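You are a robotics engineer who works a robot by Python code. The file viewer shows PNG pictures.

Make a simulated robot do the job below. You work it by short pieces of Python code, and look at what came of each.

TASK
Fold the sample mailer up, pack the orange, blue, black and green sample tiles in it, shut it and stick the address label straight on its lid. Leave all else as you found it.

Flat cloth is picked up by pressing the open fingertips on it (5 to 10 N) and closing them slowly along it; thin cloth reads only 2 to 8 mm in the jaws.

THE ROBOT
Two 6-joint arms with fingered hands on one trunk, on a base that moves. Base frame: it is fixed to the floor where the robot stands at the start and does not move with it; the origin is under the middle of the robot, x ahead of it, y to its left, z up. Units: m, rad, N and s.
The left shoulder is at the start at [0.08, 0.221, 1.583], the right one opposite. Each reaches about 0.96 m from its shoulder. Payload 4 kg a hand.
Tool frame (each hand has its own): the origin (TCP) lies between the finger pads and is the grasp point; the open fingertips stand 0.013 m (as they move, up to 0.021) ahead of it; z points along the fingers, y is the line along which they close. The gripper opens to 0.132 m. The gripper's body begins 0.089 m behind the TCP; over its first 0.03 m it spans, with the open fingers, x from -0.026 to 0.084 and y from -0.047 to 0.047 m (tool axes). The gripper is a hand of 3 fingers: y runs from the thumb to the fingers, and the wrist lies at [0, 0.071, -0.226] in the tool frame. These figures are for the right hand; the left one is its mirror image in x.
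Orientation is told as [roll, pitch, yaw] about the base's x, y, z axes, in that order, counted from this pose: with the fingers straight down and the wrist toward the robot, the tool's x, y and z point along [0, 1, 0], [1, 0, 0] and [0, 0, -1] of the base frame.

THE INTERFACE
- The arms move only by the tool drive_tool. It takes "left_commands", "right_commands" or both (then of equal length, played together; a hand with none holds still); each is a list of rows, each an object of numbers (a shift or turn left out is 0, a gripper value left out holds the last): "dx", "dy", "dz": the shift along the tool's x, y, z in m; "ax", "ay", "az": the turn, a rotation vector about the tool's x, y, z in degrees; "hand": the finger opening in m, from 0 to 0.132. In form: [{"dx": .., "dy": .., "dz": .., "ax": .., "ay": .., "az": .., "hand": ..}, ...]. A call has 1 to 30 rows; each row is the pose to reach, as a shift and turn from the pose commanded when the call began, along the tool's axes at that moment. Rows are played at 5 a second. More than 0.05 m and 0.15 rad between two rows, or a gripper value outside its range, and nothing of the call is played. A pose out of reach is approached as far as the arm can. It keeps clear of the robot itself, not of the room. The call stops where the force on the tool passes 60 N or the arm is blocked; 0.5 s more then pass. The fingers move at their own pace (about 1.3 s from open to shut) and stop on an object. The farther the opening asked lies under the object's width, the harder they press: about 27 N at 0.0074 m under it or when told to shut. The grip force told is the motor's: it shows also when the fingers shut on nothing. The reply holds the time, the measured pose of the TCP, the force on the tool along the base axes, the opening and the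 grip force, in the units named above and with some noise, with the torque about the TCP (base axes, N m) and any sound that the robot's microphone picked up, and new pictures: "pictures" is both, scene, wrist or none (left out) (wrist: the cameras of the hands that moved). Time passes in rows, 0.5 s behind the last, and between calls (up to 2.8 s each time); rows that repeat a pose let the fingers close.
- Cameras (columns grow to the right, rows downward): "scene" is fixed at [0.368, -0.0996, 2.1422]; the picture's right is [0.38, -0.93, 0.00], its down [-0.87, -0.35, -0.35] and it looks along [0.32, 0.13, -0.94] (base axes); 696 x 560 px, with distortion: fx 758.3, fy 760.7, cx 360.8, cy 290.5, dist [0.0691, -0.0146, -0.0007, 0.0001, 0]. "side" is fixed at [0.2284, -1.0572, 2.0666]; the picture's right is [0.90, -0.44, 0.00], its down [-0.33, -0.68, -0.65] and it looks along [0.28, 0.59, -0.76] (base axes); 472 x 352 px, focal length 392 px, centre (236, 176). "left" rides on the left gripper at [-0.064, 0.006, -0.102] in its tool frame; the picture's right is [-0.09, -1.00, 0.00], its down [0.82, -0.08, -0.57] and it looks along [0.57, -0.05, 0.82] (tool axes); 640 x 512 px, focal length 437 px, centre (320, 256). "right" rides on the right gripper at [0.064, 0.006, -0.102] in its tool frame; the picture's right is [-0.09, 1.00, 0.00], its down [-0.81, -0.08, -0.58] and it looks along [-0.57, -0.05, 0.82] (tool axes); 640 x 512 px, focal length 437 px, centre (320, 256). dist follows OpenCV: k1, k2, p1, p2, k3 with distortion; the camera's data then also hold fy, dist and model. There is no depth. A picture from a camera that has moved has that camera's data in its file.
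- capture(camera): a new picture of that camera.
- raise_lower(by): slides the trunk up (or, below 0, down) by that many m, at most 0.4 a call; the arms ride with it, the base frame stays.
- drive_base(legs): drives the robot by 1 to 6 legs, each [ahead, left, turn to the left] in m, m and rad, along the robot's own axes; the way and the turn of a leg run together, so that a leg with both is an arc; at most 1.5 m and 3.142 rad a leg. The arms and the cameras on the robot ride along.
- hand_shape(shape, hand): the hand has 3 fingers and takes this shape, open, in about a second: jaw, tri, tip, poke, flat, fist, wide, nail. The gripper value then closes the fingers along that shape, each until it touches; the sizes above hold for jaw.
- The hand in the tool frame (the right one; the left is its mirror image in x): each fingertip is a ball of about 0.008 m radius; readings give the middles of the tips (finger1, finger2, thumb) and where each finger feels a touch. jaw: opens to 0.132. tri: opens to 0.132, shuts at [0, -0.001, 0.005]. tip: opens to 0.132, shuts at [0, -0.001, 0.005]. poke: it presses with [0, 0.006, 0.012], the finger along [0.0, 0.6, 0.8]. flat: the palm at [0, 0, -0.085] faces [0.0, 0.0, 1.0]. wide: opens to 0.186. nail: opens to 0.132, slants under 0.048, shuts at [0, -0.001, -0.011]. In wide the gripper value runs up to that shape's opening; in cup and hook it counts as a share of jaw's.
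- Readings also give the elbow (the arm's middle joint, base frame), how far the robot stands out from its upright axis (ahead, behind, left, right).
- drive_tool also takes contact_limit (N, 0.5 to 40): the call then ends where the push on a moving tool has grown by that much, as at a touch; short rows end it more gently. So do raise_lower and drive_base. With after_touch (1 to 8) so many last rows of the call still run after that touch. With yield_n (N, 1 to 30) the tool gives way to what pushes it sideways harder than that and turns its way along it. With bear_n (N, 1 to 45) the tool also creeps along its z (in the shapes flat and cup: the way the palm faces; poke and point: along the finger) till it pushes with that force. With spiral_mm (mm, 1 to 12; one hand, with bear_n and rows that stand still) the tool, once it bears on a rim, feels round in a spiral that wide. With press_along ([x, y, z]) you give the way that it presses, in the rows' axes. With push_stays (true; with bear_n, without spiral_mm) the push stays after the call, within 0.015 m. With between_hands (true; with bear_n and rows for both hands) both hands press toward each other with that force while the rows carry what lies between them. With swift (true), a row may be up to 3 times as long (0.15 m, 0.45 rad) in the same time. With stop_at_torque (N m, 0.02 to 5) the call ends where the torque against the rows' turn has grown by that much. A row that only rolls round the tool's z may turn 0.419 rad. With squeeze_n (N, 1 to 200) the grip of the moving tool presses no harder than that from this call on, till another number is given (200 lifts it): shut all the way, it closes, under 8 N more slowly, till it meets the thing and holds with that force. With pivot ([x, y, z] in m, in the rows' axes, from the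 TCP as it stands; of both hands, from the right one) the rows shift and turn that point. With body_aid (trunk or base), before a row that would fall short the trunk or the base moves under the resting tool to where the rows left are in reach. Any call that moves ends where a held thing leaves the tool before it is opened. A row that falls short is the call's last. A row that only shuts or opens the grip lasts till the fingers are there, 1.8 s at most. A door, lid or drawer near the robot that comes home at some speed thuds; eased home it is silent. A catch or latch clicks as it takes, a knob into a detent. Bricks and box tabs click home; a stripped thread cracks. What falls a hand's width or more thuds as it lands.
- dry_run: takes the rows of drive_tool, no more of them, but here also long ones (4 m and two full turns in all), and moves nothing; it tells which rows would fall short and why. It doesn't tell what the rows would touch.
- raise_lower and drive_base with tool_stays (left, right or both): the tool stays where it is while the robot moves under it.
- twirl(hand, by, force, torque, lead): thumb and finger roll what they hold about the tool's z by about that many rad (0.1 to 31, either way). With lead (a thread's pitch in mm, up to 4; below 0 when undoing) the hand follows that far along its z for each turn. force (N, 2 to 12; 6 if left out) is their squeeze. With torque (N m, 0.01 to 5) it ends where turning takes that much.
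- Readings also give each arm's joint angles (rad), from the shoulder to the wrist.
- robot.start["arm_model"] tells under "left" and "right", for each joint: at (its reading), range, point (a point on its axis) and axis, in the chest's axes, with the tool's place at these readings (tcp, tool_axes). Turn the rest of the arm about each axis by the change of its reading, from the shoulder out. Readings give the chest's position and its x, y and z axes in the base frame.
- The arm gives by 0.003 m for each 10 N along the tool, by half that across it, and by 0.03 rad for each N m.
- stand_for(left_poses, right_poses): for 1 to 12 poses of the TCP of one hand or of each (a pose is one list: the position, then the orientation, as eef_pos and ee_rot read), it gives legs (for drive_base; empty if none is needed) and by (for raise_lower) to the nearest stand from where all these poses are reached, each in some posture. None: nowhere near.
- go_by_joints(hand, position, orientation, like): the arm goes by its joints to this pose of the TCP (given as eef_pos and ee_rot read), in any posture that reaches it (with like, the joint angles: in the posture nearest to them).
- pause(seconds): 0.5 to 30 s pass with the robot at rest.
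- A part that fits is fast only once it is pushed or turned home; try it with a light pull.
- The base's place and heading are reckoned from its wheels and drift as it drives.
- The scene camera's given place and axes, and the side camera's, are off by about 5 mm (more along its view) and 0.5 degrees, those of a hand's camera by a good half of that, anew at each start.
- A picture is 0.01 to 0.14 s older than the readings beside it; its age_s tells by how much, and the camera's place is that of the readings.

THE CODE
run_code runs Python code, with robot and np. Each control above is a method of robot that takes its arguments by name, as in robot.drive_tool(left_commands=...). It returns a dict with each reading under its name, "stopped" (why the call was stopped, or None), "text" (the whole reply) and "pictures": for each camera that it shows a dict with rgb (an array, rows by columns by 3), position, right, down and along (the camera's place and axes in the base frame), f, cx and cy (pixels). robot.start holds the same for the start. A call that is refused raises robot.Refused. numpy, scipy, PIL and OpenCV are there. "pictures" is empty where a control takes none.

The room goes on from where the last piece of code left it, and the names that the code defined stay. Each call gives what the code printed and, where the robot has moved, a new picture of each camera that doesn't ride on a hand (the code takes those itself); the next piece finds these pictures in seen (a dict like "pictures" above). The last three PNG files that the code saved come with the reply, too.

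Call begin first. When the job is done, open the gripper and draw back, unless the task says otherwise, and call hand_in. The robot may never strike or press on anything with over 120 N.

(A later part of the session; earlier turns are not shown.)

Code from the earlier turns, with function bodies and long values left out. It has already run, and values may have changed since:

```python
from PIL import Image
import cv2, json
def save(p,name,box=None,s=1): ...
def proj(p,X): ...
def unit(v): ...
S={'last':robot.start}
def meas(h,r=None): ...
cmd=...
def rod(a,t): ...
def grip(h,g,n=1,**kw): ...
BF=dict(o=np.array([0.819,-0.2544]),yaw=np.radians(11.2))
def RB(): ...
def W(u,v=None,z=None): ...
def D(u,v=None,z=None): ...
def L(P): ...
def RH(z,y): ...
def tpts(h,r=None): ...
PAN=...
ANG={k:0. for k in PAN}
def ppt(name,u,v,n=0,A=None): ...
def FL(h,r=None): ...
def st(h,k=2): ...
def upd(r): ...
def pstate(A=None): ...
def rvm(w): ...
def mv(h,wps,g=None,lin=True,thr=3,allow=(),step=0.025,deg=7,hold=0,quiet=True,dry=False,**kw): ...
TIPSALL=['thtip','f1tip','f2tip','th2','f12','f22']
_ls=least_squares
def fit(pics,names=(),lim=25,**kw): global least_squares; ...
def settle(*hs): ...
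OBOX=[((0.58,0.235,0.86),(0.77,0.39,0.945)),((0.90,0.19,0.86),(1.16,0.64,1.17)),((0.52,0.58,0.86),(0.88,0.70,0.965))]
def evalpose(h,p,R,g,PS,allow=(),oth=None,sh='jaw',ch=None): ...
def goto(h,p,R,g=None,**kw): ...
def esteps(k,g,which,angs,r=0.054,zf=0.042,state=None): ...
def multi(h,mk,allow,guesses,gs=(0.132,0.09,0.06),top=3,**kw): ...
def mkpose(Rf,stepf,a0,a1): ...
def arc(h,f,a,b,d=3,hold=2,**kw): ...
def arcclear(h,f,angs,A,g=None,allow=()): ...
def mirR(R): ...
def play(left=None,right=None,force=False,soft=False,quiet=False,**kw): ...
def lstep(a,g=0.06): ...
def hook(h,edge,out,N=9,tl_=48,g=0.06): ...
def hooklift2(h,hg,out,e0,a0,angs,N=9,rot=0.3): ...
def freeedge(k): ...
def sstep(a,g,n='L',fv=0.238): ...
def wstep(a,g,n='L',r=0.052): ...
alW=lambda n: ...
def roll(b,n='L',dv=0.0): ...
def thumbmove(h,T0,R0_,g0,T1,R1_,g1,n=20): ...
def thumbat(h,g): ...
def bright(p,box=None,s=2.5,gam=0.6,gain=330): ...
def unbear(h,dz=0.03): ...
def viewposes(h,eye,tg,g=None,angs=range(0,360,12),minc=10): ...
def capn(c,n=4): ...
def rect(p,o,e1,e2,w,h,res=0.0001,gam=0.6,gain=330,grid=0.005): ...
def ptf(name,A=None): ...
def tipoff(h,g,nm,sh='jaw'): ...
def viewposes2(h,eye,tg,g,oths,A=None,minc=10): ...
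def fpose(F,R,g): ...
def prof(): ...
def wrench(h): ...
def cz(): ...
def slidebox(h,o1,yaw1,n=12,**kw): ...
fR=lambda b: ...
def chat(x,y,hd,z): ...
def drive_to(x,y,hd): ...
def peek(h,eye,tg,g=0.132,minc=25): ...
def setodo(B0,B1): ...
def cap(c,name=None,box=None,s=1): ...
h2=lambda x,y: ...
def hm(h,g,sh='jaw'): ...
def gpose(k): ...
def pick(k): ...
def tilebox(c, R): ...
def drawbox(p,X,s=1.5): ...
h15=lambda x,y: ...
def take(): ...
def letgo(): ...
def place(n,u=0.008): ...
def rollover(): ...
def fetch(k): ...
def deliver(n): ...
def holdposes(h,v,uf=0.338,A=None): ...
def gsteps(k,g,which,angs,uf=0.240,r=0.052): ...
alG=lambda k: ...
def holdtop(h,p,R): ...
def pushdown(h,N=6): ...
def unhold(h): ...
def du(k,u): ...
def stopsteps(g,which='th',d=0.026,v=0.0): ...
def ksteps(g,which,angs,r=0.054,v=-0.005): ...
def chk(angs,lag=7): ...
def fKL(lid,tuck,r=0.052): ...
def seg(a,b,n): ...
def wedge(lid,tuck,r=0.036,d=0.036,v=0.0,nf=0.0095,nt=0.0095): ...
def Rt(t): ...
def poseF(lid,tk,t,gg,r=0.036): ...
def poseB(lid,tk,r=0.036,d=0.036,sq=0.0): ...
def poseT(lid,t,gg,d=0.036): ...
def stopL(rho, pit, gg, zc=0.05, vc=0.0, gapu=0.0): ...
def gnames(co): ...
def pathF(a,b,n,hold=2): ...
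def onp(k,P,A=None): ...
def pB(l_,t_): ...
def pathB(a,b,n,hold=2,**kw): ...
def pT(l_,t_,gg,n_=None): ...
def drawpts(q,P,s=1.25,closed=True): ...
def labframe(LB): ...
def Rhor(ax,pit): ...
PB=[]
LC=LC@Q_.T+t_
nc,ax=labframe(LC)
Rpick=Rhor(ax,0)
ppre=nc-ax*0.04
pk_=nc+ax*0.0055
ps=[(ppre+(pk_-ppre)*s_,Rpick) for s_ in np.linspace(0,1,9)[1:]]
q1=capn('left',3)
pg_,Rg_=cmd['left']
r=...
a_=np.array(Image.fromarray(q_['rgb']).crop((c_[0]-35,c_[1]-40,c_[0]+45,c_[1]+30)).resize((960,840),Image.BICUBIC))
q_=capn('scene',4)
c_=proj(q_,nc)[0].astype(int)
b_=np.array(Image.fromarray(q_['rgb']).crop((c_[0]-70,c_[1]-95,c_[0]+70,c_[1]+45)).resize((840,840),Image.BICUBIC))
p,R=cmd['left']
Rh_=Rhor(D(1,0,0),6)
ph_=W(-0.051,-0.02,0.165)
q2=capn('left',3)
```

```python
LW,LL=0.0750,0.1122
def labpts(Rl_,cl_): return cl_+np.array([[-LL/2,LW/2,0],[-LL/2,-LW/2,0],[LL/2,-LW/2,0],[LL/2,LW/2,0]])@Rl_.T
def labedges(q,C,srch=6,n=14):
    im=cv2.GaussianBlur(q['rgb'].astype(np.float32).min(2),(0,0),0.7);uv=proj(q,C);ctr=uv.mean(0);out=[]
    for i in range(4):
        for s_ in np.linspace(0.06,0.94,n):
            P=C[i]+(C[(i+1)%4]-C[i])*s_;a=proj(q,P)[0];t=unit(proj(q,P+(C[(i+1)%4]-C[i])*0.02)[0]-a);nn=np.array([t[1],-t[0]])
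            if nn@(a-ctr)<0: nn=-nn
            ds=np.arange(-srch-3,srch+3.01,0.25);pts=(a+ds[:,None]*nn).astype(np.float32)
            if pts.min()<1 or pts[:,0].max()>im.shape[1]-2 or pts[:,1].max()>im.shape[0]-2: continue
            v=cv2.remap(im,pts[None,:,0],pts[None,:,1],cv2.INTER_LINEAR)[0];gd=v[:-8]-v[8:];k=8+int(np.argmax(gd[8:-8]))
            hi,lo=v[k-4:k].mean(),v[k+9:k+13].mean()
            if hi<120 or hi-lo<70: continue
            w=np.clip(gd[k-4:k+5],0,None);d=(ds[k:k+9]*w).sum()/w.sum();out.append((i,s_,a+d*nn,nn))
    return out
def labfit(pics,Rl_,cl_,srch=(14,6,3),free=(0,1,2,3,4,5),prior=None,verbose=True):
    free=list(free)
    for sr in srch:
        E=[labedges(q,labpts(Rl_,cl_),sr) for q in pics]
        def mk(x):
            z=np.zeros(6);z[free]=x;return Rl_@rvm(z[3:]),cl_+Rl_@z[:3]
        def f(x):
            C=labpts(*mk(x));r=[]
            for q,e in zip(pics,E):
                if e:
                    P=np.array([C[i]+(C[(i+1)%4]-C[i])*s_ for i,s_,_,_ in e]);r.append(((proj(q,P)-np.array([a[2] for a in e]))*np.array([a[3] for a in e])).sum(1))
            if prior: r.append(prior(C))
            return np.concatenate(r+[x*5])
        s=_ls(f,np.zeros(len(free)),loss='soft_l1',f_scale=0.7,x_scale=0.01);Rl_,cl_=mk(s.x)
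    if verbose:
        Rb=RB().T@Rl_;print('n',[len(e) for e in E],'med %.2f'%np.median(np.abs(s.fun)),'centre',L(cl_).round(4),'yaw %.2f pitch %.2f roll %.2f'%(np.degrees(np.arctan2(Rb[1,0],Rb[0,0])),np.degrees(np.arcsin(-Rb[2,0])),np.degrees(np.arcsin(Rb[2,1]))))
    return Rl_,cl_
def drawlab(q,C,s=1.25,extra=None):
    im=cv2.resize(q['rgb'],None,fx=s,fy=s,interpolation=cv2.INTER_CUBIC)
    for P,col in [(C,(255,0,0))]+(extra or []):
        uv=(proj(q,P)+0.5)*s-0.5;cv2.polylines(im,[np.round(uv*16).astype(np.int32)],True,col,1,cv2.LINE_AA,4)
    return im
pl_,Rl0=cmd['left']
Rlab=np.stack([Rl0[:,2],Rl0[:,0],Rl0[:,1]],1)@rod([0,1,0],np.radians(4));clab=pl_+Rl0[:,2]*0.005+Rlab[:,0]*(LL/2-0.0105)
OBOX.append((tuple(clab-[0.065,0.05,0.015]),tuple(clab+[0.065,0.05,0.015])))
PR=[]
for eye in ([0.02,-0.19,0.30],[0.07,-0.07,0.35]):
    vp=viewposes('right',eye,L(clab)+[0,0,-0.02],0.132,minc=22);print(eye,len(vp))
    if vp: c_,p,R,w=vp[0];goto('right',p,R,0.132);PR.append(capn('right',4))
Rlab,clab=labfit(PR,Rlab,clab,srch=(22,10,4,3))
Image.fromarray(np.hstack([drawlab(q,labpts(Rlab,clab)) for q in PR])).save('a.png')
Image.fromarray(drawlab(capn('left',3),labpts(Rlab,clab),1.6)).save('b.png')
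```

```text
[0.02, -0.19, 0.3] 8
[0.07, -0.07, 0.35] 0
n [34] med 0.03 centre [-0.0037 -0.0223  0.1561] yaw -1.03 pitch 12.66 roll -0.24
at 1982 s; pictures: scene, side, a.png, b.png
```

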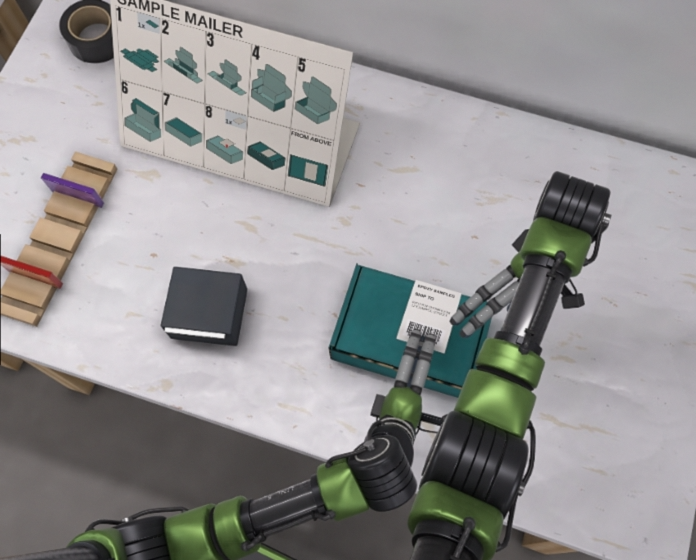

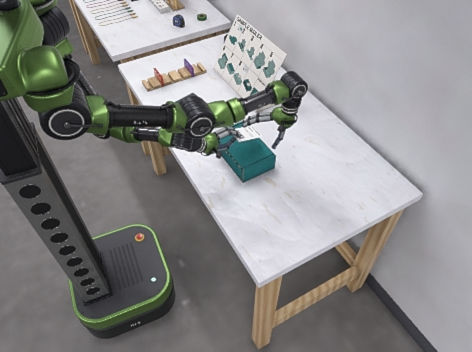

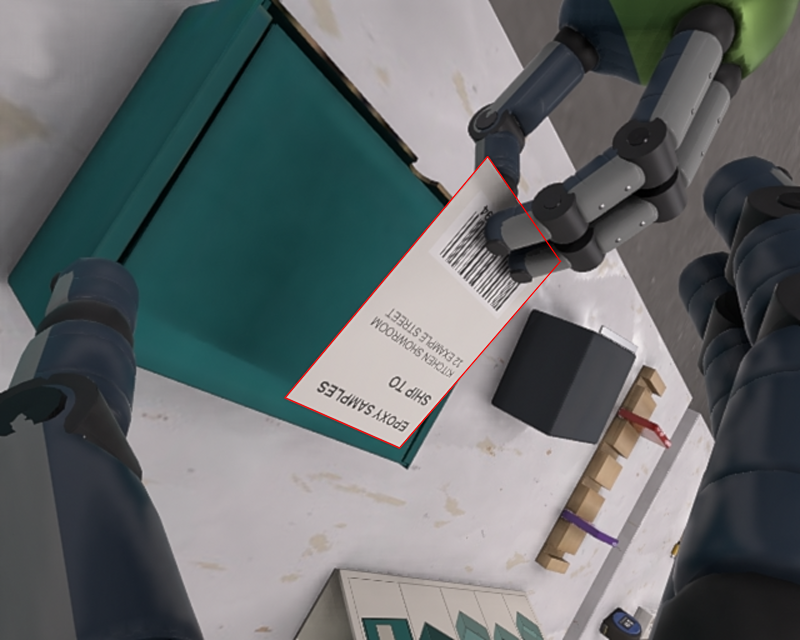

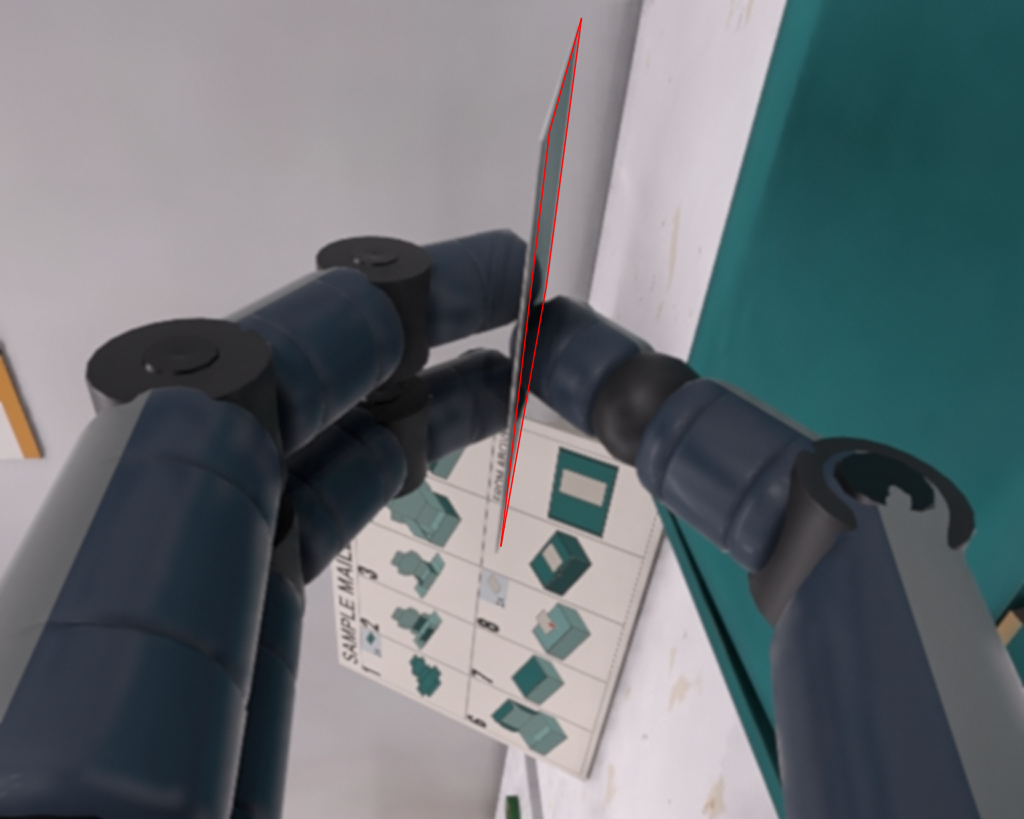

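```python
def inhand():
    global TLR,TLp
    upd(robot.pause(seconds=0.5));p,R=meas('left');TLR=R.T@Rlab;TLp=R.T@(clab-p)
inhand();print(TLp.round(4))
ZL=0.0792;UF=0.057;VL=-0.020
def placepose(pit,dz=0.0):
    Rl_=RB()@rod([0,1,0],np.radians(pit));far=W(UF,VL,ZL+dz);cl_=far-Rl_[:,0]*LL/2;R=Rl_@TLR.T;return cl_-R@TLp,R,Rl_,cl_
ob_=OBOX.pop()
for pit in (14,16,18,20,22):
    p,R,Rl_,cl_=placepose(pit);e=evalpose('left',p,R,0.0,pstate());e2=evalpose('left',p,R,0.008,pstate());print(pit,L(p).round(4),e[1],e2[1],e[3].min().round(2))
pP,RP,RlP,clP=placepose(18)
Pp=L(clP+RlP[:,0]*(LL/2-0.014));print(Pp)
resP=multi('right',lambda gg:[(Pp+[0,0,dz],np.array([0,0,0.014]),gg,dict(ANG)) for dz in (0.0,0.03)],[(['lid'],TIPSALL,0.03),(['lid'],['th2','f12','f22'],0.01),(['back'],TIPSALL,0.03)],
   [[RH([0.1,0.1,-1],[-1,0.3,0])],[RH([0.2,0.2,-1],[0,-1,0])],[RH([0.2,0.15,-1],[-0.7,0.7,0])],[RH([0.2,0.2,-1],[-0.7,-0.7,0])]],gs=(0.0,),top=4,other=(pP,RP,0.0),want=0.015,extra=lambda R,s,t:[max(0,0.96+R[2,2])*40])
```

```text
[-0.0006 -0.0075  0.0474]
14 [-0.0435 -0.0201  0.1061] (-4.2, 'front', 'th1') (-9.8, 'front', 'th1') 0.56
16 [-0.0425 -0.0201  0.1096] (-1.9, 'front', 'th1') (-7.2, 'front', 'th1') 0.58
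18 [-0.0414 -0.0201  0.1131] (1.7, 'front', 'th1') (-2.5, 'front', 'th1') 0.59
20 [-0.0402 -0.0201  0.1165] (5.9, 'front', 'th1') (1.7, 'front', 'th1') 0.61
22 [-0.0388 -0.0201  0.1199] (9.8, 'front', 'th1') (5.5, 'front', 'th1') 0.63
[ 0.0437 -0.02    0.0835]
cost 0.00 g 0.000 worst (15.0, 'other', 'arm', 1) joint (0.29, 5) [(array([ 0.07,  0.27, -0.96]), array([ 0.08, -0.96, -0.26])), (array([ 0.07,  0.27, -0.96]), array([ 0.08, -0.96, -0.26]))]
cost 0.01 g 0.000 worst (15.1, 'other', 'arm', 1) joint (0.33, 3) [(array([-0.05,  0.28, -0.96]), array([-0.31, -0.92, -0.25])), (array([-0.05,  0.28, -0.96]), array([-0.31, -0.92, -0.25]))]
cost 0.08 g 0.000 worst (15.1, 'other', 'arm', 1) joint (0.3, 3) [(array([-0.14,  0.24, -0.96]), array([-0.52, -0.84, -0.13])), (array([-0.14,  0.24, -0.96]), array([-0.52, -0.84, -0.13]))]
cost 0.14 g 0.000 worst (22.5, 'other', 'arm', 1) joint (0.17, 3) [(array([-0.27,  0.09, -0.96]), array([-0.66, -0.74,  0.11])), (array([-0.27,  0.09, -0.96]), array([-0.66, -0.74,  0.11]))]
at 1983 s; pictures: scene, side
```

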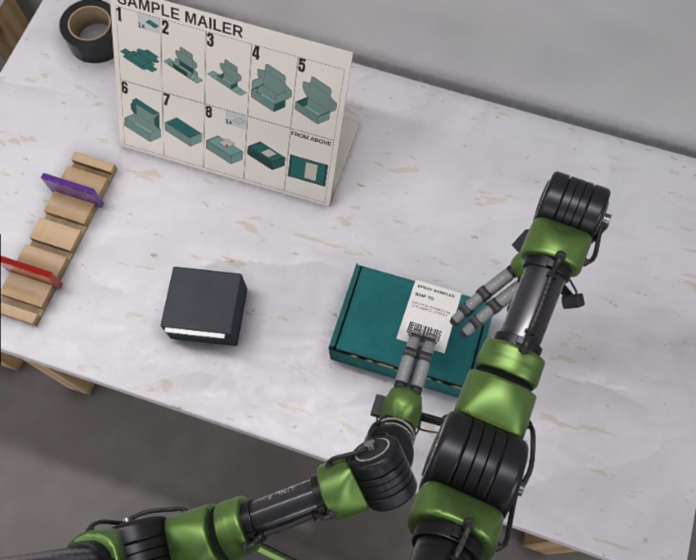

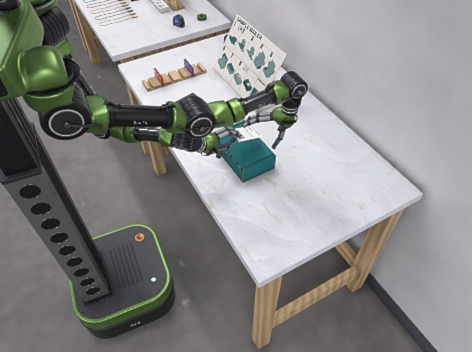

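```python
PIT=20
p,R,Rlab,clab=placepose(PIT,0.007)
mv('left',[(p+[0,0,0.02],R),(p,R)],step=0.008,deg=2,hold=2);settle('left');st('left')
OBOX.append((tuple(clab-[0.06,0.045,0.02]),tuple(clab+[0.06,0.045,0.02])))
PR=[]
for eye in ([0.02,-0.16,0.26],[0.09,-0.10,0.27],[0.0,-0.10,0.30]):
    vp=viewposes('right',eye,[0.01,-0.02,0.085],0.132,minc=18);print(eye,len(vp))
    if vp and len(PR)<2: c_,p,R,w=vp[0];goto('right',p,R,0.132);PR.append(capn('right',4))
OBOX.pop()
Bk=dict(o=BF['o'].copy(),yaw=BF['yaw'])
for q in PR:
    BF.update(Bk);fit([q],[],search=(0.004,0.003));labfit([q],Rlab,clab,srch=(14,6,3))
BF.update(Bk);fit(PR,[],search=(0.004,0.003))
Rlab,clab=labfit(PR,Rlab,clab,srch=(14,6,3));print(L(labpts(Rlab,clab)).round(4))
lidP=W(np.array([ppt('lid',u_,v_,-0.0015) for u_,v_ in PAN['lid'][3]])[[0,1,2,3]])
tgt=labpts(RB(),W(UF-LL/2,VL,ZL))
Image.fromarray(np.hstack([drawlab(q,labpts(Rlab,clab),extra=[(lidP,(255,255,0)),(tgt,(0,255,0))]) for q in PR])).save('a.png')
```

```text
tip [-0.0391 -0.0183  0.1153] F [-0.   0.3  0.1] touch [[-0.0367, -0.0295, 0.1215], [-0.0376, -0.0077, 0.1215], [-0.0372, -0.0184, 0.121]]  []
[0.02, -0.16, 0.26] 8
[0.09, -0.1, 0.27] 2
[0.0, -0.1, 0.3] 5
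fit n [109] med 0.09 o [ 0.7527 -0.0245] yaw 6.25 {}
n [43] med 0.02 centre [ 0.0063 -0.0211  0.1052] yaw 0.56 pitch 20.65 roll -0.03
fit n [188] med 0.64 o [ 0.7555 -0.0209] yaw 7.71 {}
n [41] med 0.19 centre [ 0.0021 -0.0249  0.113 ] yaw -1.67 pitch 20.05 roll -5.62
fit n [106, 108] med 0.33 o [ 0.7523 -0.0222] yaw 6.24 {}
n [44, 42] med 0.48 centre [ 0.0049 -0.0204  0.1023] yaw -0.56 pitch 19.03 roll 0.82
[[-0.0476  0.0176  0.1211]
 [-0.0487 -0.0573  0.12  ]
 [ 0.0574 -0.0584  0.0834]
 [ 0.0585  0.0166  0.0845]]
at 1999 s; pictures: scene, side, a.png
```

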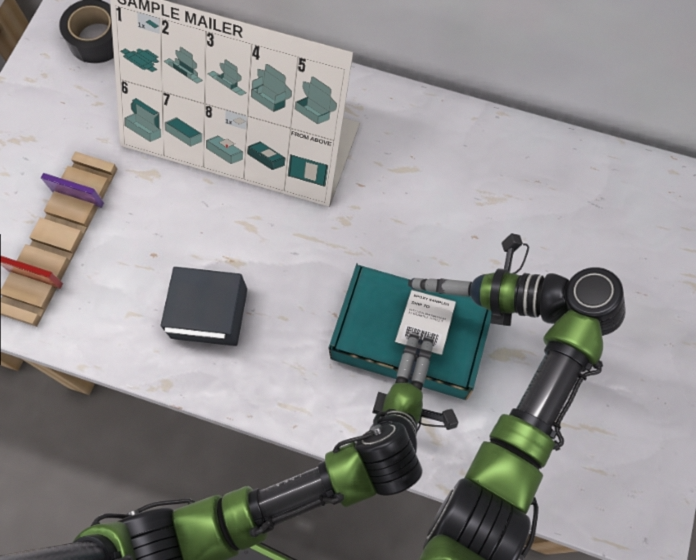

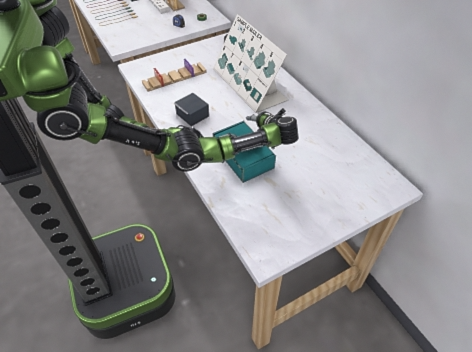

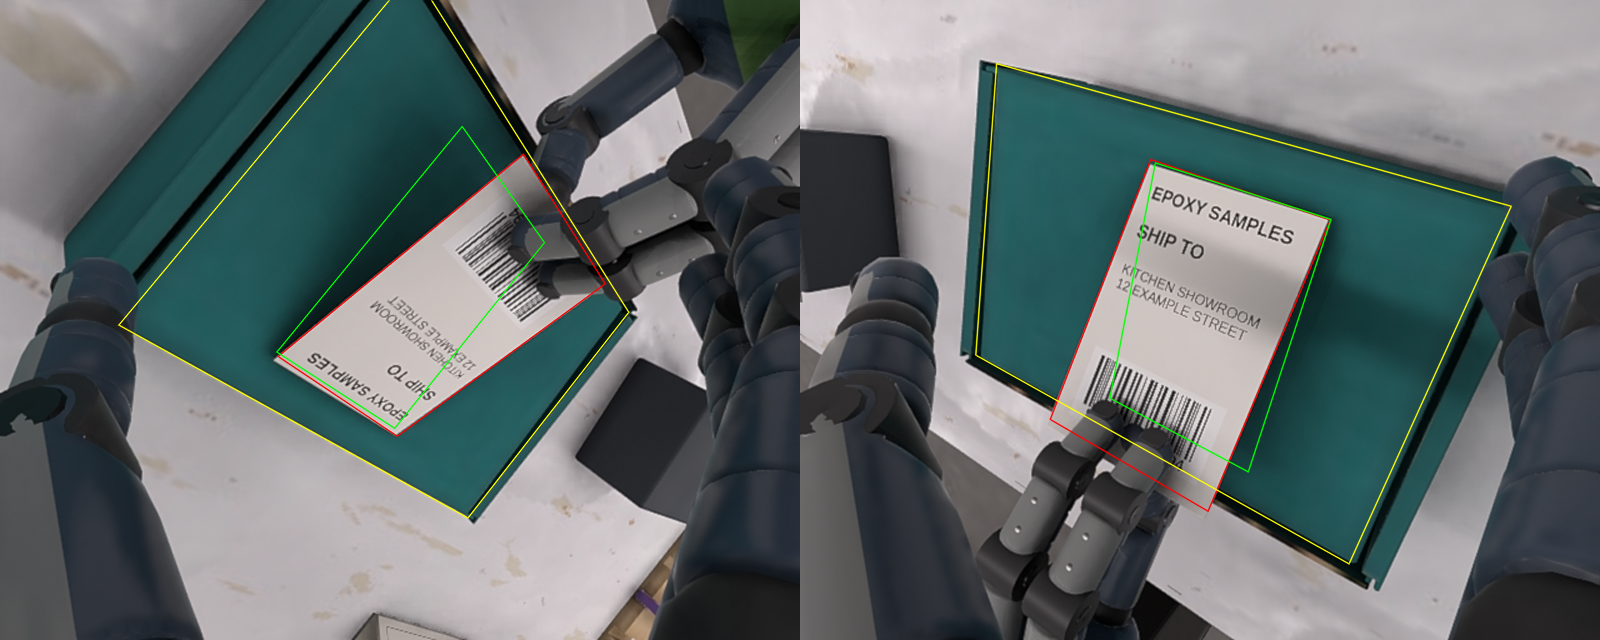

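```python
BF.update(Bk)
def topview(q,z=0.0792,res=0.0003,gam=0.7):
    im=rect(q,[0.095,0.135,z],[0,-1,0],[-1,0,0],0.27,0.19,res=res,gam=gam,gain=300,grid=0)
    def px(u,v): return (int(round((0.135-v)/res)),int(round((0.095-u)/res)))
    ov=im.copy()
    for u in (0.077,-0.077,0.057,-0.055): cv2.line(ov,px(u,0.135),px(u,-0.135),(255,0,0),1)
    for v in (0.1205,-0.1205,VL+LW/2,VL-LW/2): cv2.line(ov,px(0.095,v),px(-0.095,v),(255,0,0),1)
    return cv2.addWeighted(ov,0.6,im,0.4,0)
Sc=capn('scene',8)
Image.fromarray(np.vstack([np.hstack([topview(q) for q in PR]),np.hstack([topview(Sc),topview(PB[1])])])).save('a.png')
```

```text
at 1999 s; pictures: a.png
```

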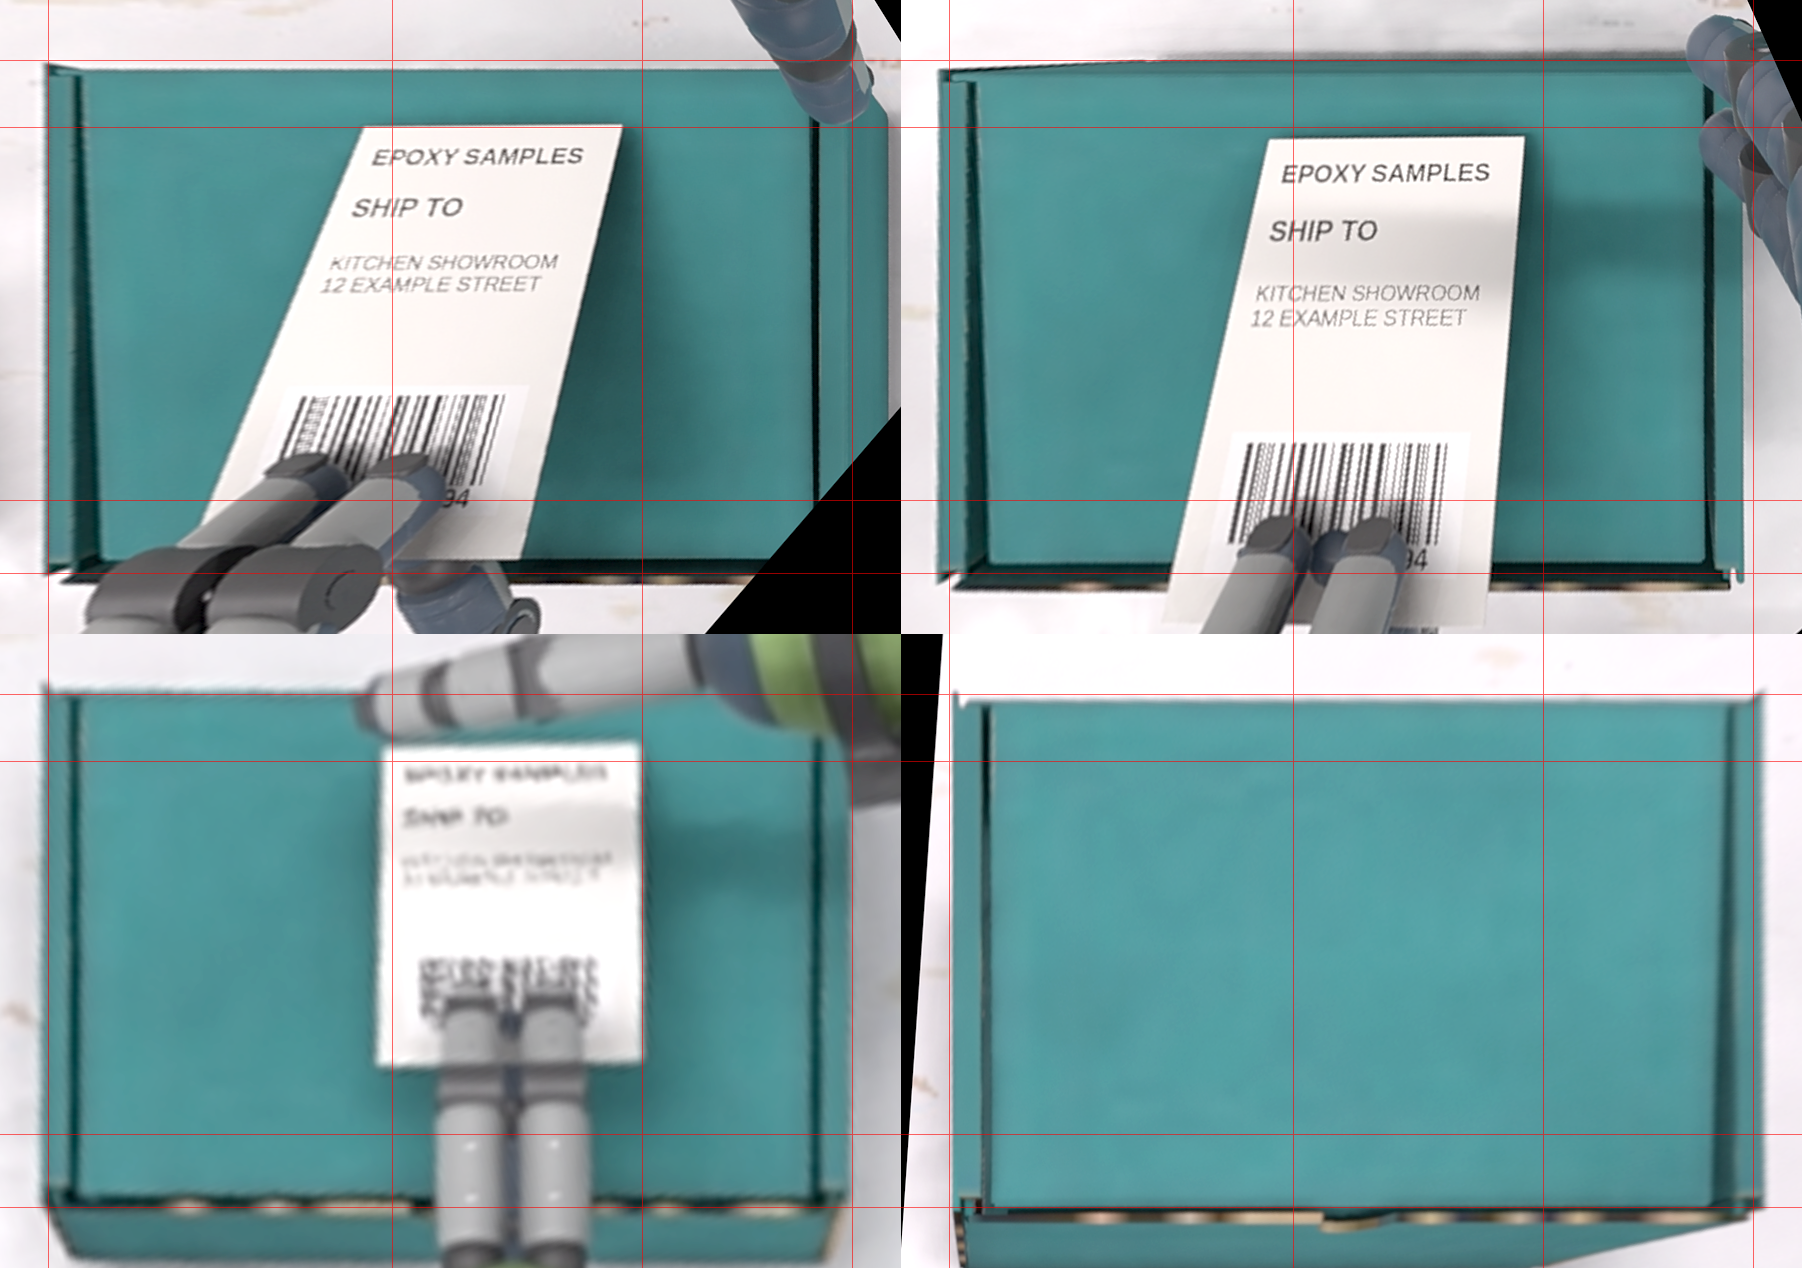

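```python
p,R=cmd['left'];far=W(UF,VL,ZL+0.007);Q_=rod([0,0,1],np.radians(-0.3));p=far+Q_@(p-far);R=Q_@R
for dz in (0.003,0.005,0.007,0.0085):
    r=play(left=[(p-[0,0,dz],R)]*2,quiet=True,soft=True);st('left')
_,_,Rlab,clab=placepose(PIT,0.0)
q1=capn('right',4);q2=capn('left',4)
Rlab,clab=labfit([q1],Rlab,clab,srch=(14,6,3));print(L(labpts(Rlab,clab)).round(4))
Image.fromarray(np.hstack([topview(q1),cv2.resize(q2['rgb'],(792,634),interpolation=cv2.INTER_CUBIC)])).save('a.png')
```

```text
tip [-0.0404 -0.0183  0.1129] F [0.5 0.8 0.1] touch [[-0.0375, -0.03, 0.12], [-0.0385, -0.0075, 0.1191], [-0.0387, -0.0183, 0.119]]  []
  tip [-0.0388 -0.0166  0.1119] F [-0.1  0.3  1. ] touch [[-0.0369, -0.028, 0.1189], [-0.0364, -0.0052, 0.1184], [-0.0375, -0.0169, 0.1188]]  []
  tip [-0.0391 -0.0173  0.1088] F [-0.7  0.2  3.1] touch [[-0.0373, -0.0286, 0.1151], [-0.0371, -0.0066, 0.115], [-0.0381, -0.0168, 0.1154]]  []
  tip [-0.0393 -0.0163  0.1092] F [-0.1  1.   5.2] touch [[-0.0366, -0.0295, 0.1143], [-0.0369, -0.0064, 0.1145], [-0.0388, -0.0171, 0.1145]]  []
n [42] med 0.07 centre [ 0.0049 -0.0143  0.1013] yaw 1.01 pitch 20.02 roll -0.74
[[-0.0486  0.0223  0.1201]
 [-0.0469 -0.0527  0.121 ]
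 [ 0.0585 -0.0508  0.0826]
 [ 0.0568  0.0241  0.0817]]
at 2002 s; pictures: scene, side, a.png
```

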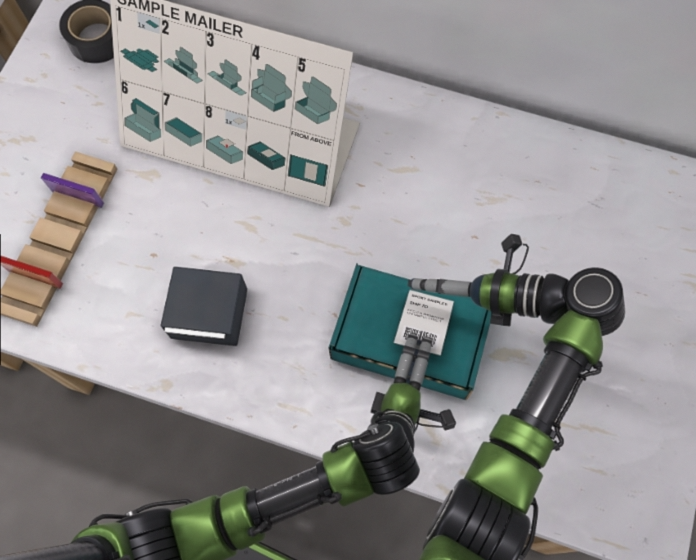

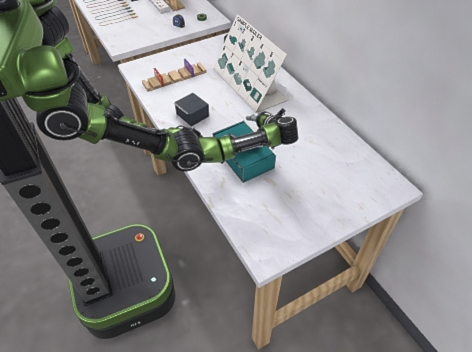

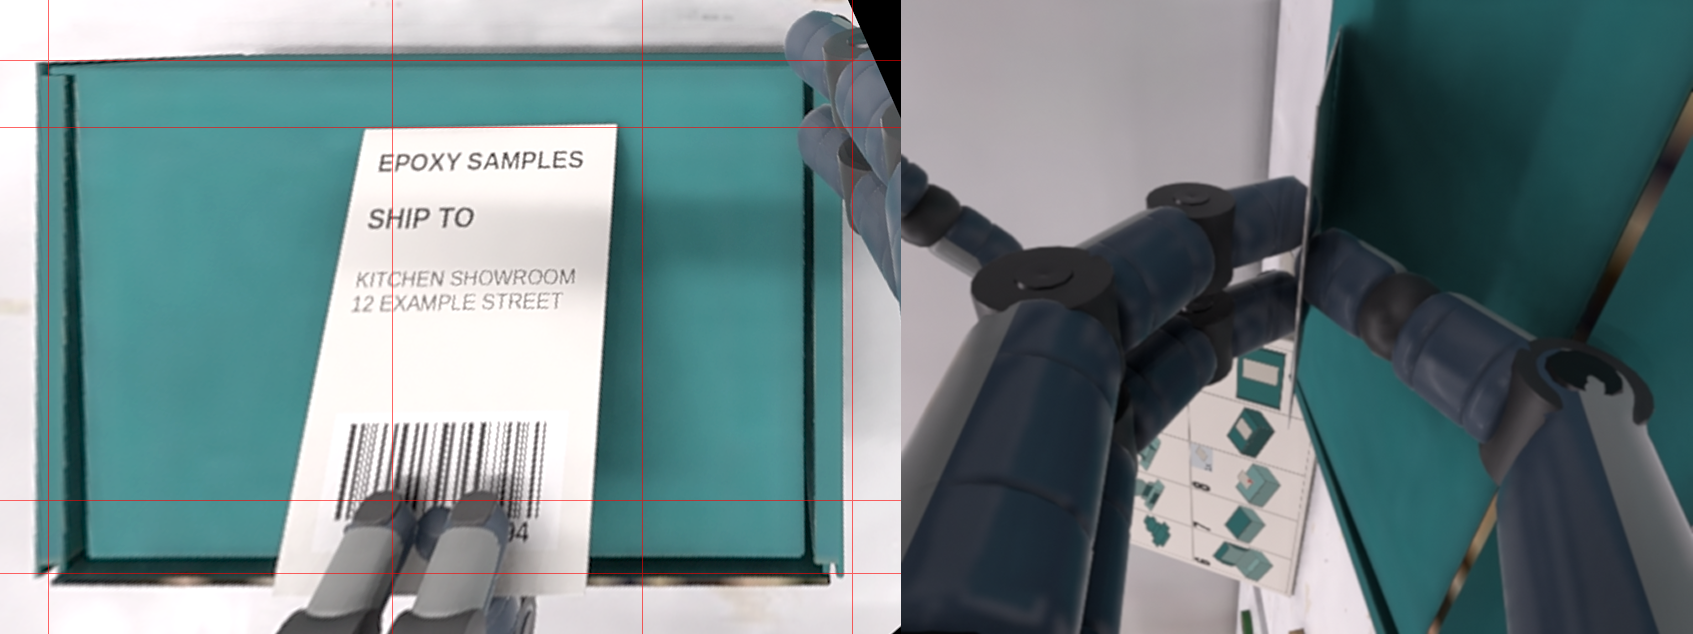

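```python
F_,T_=wrench('left');print(F_,T_.round(3),'lever u',round(-T_[1]/max(F_[2],0.5),3),L(meas('left')[0]).round(4))
p,R=cmd['left'];play(left=[(p+[0,0,0.003],R),(p+[0,0,0.006],R),(p+[0,0,0.008],R),(p+[0,0,0.008],R)],quiet=True,soft=True);st('left')
# turn about the far edge
p,R=cmd['left'];far=W(UF,VL+0.003,ZL+0.008);Q_=rod(D(0,1,0),np.radians(5))
p2=far+Q_@(p-far)+D(0,-0.0025,0);R2=Q_@R
mv('left',[(p2,R2)],step=0.004,deg=1.5,hold=2,thr=-5);st('left')
_,_,Rlab,clab=placepose(25,0.008)
q1=capn('right',6);q2=capn('left',4)
Rlab,clab=labfit([q1],Rlab,clab,srch=(14,6,3));print(L(labpts(Rlab,clab)).round(4))
Image.fromarray(np.hstack([topview(q1),cv2.resize(q2['rgb'],(792,634),interpolation=cv2.INTER_CUBIC)])).save('a.png')
```

```text
[-1.6  1.1  7. ] [ 0.017  0.33  -0.03 ] lever u -0.047 [-0.0409 -0.0174  0.1154]
  tip [-0.0389 -0.0189  0.1139] F [0.1 0.9 0.1] touch [[-0.0355, -0.0308, 0.1217], [-0.0366, -0.0076, 0.1213], [-0.0368, -0.0189, 0.121]]  []
  tip [-0.0375 -0.0216  0.1222] F [-0.1  0.1  0.2] touch [[-0.0349, -0.0338, 0.1293], [-0.0341, -0.0108, 0.1297], [-0.0345, -0.0221, 0.1292]]  []
n [41] med 0.05 centre [ 0.0045 -0.0182  0.1104] yaw 1.09 pitch 25.98 roll -1.30
[[-0.047   0.0183  0.1341]
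 [-0.0448 -0.0566  0.1358]
 [ 0.0561 -0.0547  0.0867]
 [ 0.0538  0.0202  0.085 ]]
at 2005 s; pictures: scene, side, a.png
```

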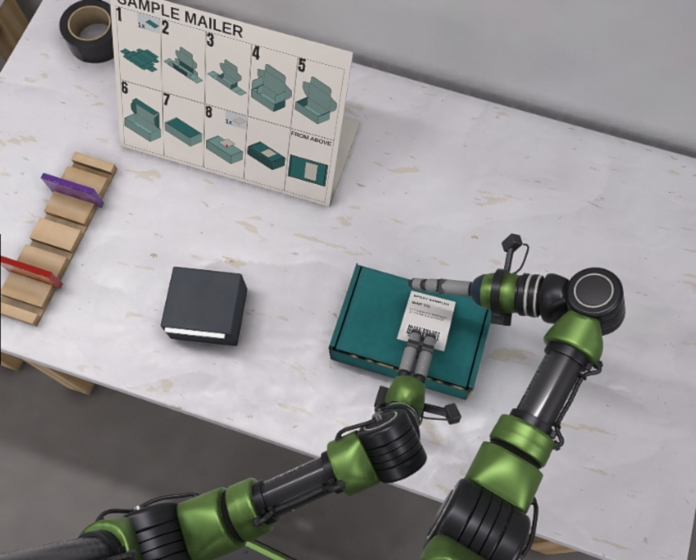

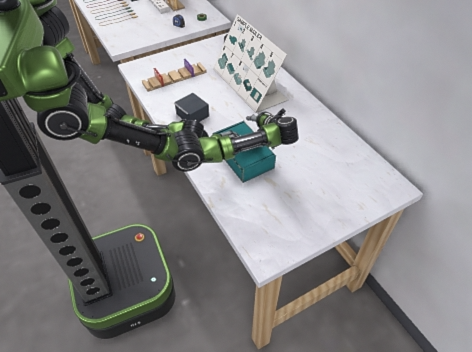

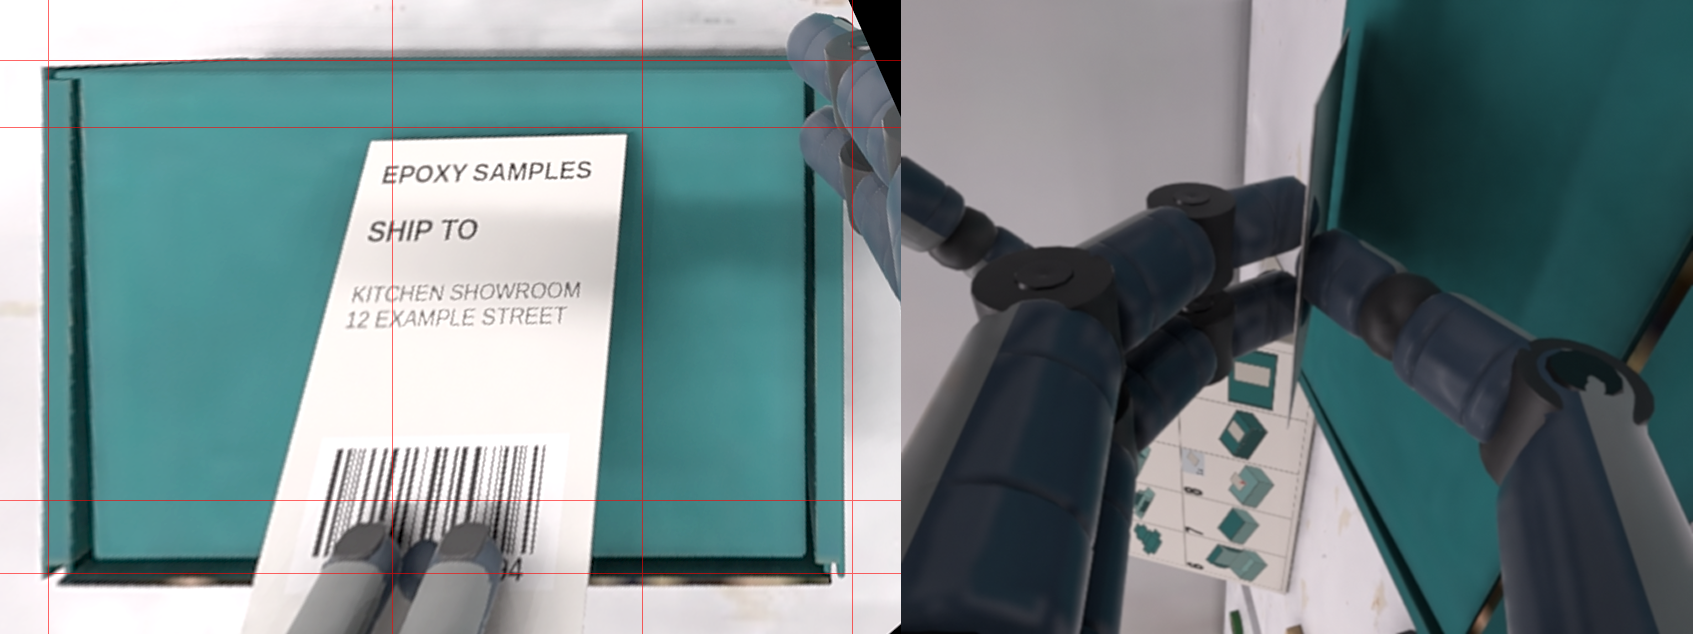

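```python
p,R=cmd['left'];far=labpts(Rlab,clab)[2:].mean(0);Q_=rod([0,0,1],np.radians(-0.8));p=far+Q_@(p-far);R=Q_@R
for dz in (0.001,0.003,0.005,0.007,0.0085):
    r=play(left=[(p-[0,0,dz],R)]*2,quiet=True,soft=True);st('left')
    if FL('left')[2]>2.5: break
clab=clab-[0,0,0.007]
q1=capn('right',6);q2=capn('left',4)
Rlab,clab=labfit([q1],Rlab,clab,srch=(14,6,3));print(L(labpts(Rlab,clab)).round(4))
Image.fromarray(np.hstack([topview(q1),cv2.resize(q2['rgb'],(792,634),interpolation=cv2.INTER_CUBIC)])).save('a.png')
```

```text
tip [-0.0368 -0.0189  0.1209] F [-0.5  0.2  0.5] touch [[-0.033, -0.0311, 0.1282], [-0.0345, -0.0085, 0.128], [-0.0339, -0.0185, 0.1276]]  []
  tip [-0.0377 -0.0182  0.12  ] F [ 0.6 -0.4 -0.1] touch [[-0.0354, -0.0299, 0.1272], [-0.0344, -0.0079, 0.1269], [-0.0348, -0.018, 0.127]]  []
  tip [-0.0368 -0.0184  0.1189] F [-0.4  0.2  0.7] touch [[-0.0337, -0.0306, 0.1257], [-0.0344, -0.0076, 0.1255], [-0.0339, -0.0182, 0.1258]]  []
  tip [-0.0376 -0.0192  0.1165] F [0.3 0.3 0.1] touch [[-0.0338, -0.0313, 0.1238], [-0.0338, -0.0079, 0.1234], [-0.0347, -0.0196, 0.1238]]  []
  tip [-0.0381 -0.0196  0.1137] F [-0.8 -1.   0.2] touch [[-0.0344, -0.0314, 0.1207], [-0.0343, -0.0087, 0.1203], [-0.0358, -0.0191, 0.121]]  []
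n [44] med 0.12 centre [ 0.0064 -0.0185  0.1051] yaw -0.68 pitch 23.02 roll -1.55
[[-0.0452  0.0196  0.1261]
 [-0.0452 -0.0553  0.1281]
 [ 0.058  -0.0566  0.0842]
 [ 0.0581  0.0184  0.0822]]
at 2008 s; pictures: scene, side, a.png
```

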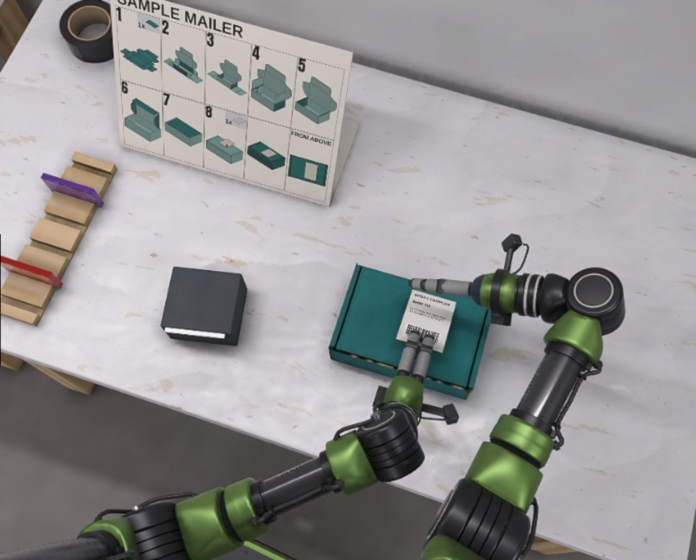

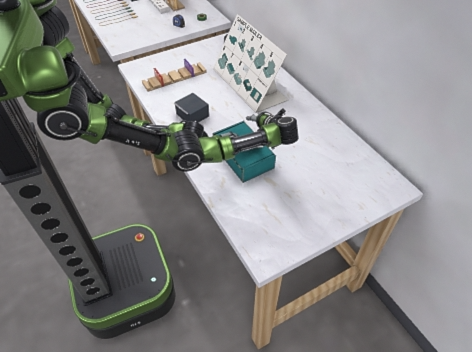

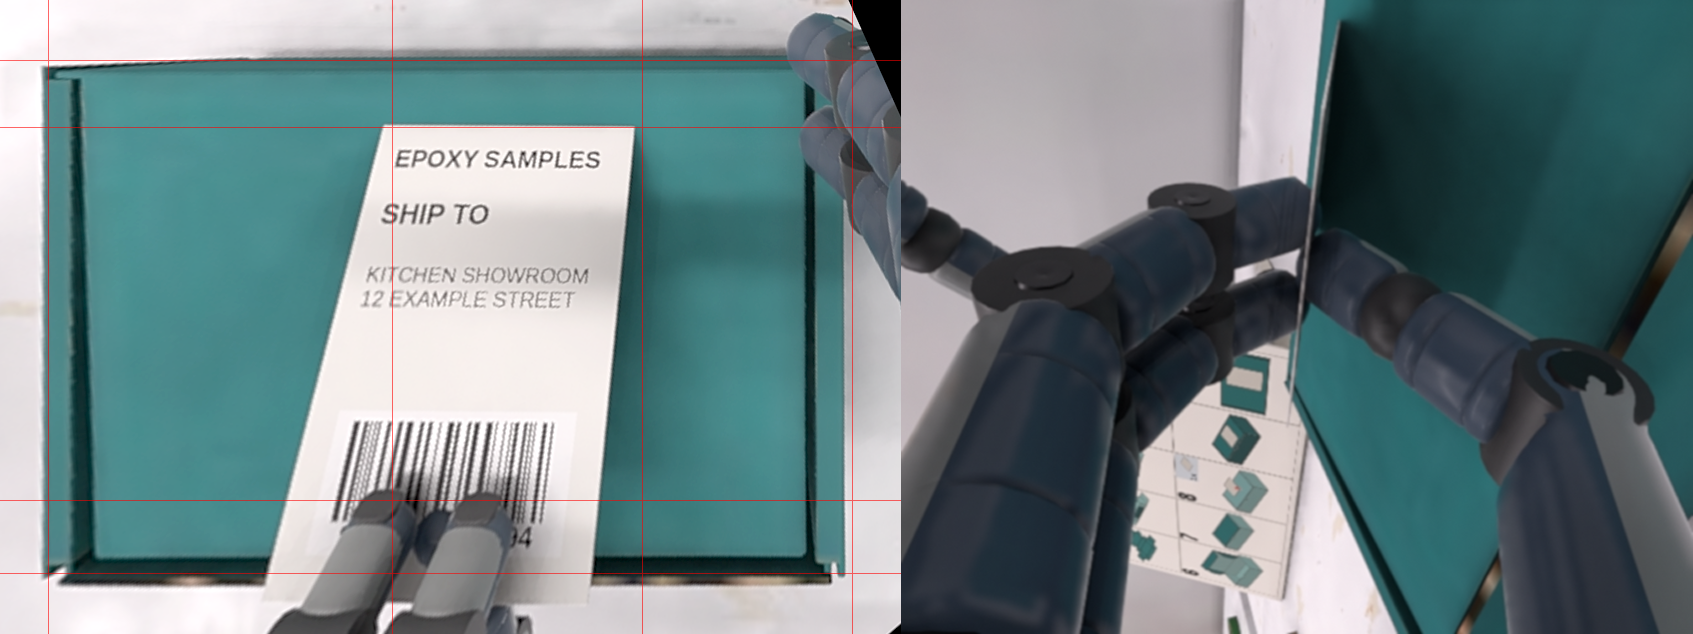

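```python
p,R=cmd['left'];far=labpts(Rlab,clab)[2:].mean(0);Q_=rod([0,0,1],np.radians(0.5));p=far+Q_@(p-far)+D(-0.0012,0,0.0005);R=Q_@R
r=play(left=[(p,R)]*3,quiet=True,soft=True);st('left')
q1=capn('right',6)
Rlab,clab=labfit([q1],Rlab,clab,srch=(8,4,3));print(L(labpts(Rlab,clab)).round(4))
Image.fromarray(topview(q1,res=0.0002)).save('a.png')
Pp=np.array([0.046,-0.019,0.0792+0.011*np.tan(np.radians(23))])
alP=[(['lid'],TIPSALL,0.03),(['lid'],['th2','f12','f22'],0.01),(['back'],TIPSALL,0.03)]
resP=multi('right',lambda gg:[(Pp+[0,0,dz],np.array([0,0,0.014]),gg,dict(ANG)) for dz in (0.0,0.03)],alP,
   [[RH([0.1,0.2,-1],[0,-1,0])],[RH([0.0,0.2,-1],[-0.3,-1,0])],[RH([0.2,0.2,-1],[-0.7,-0.7,0])]],gs=(0.0,),top=4,want=0.015,extra=lambda R,s,t:[max(0,0.96+R[2,2])*40])
```

```text
tip [-0.038  -0.0196  0.1139] F [0.6 0.2 0.6] touch [[-0.0351, -0.0323, 0.1207], [-0.0336, -0.0087, 0.1212], [-0.0356, -0.0203, 0.1211]]  []
n [45] med 0.14 centre [ 0.0053 -0.0193  0.1052] yaw -0.86 pitch 23.12 roll -1.54
[[-0.0462  0.019   0.1262]
 [-0.0465 -0.056   0.1282]
 [ 0.0567 -0.0575  0.0842]
 [ 0.057   0.0174  0.0822]]
cost 0.21 g 0.000 worst (11.1, 'other', 'arm', 1) joint (0.15, 3) [(array([-0.  ,  0.29, -0.96]), array([ 0.01, -0.96, -0.29])), (array([-0.  ,  0.29, -0.96]), array([ 0.01, -0.96, -0.29]))]
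cost 0.21 g 0.000 worst (11.1, 'other', 'arm', 1) joint (0.15, 3) [(array([-0.01,  0.29, -0.96]), array([-0.  , -0.96, -0.29])), (array([-0.01,  0.29, -0.96]), array([-0.  , -0.96, -0.29]))]
cost 0.23 g 0.000 worst (11.1, 'other', 'arm', 1) joint (0.15, 3) [(array([-0.01,  0.29, -0.96]), array([-0.01, -0.96, -0.29])), (array([-0.01,  0.29, -0.96]), array([-0.01, -0.96, -0.29]))]
at 2008 s; pictures: scene, side, a.png
```

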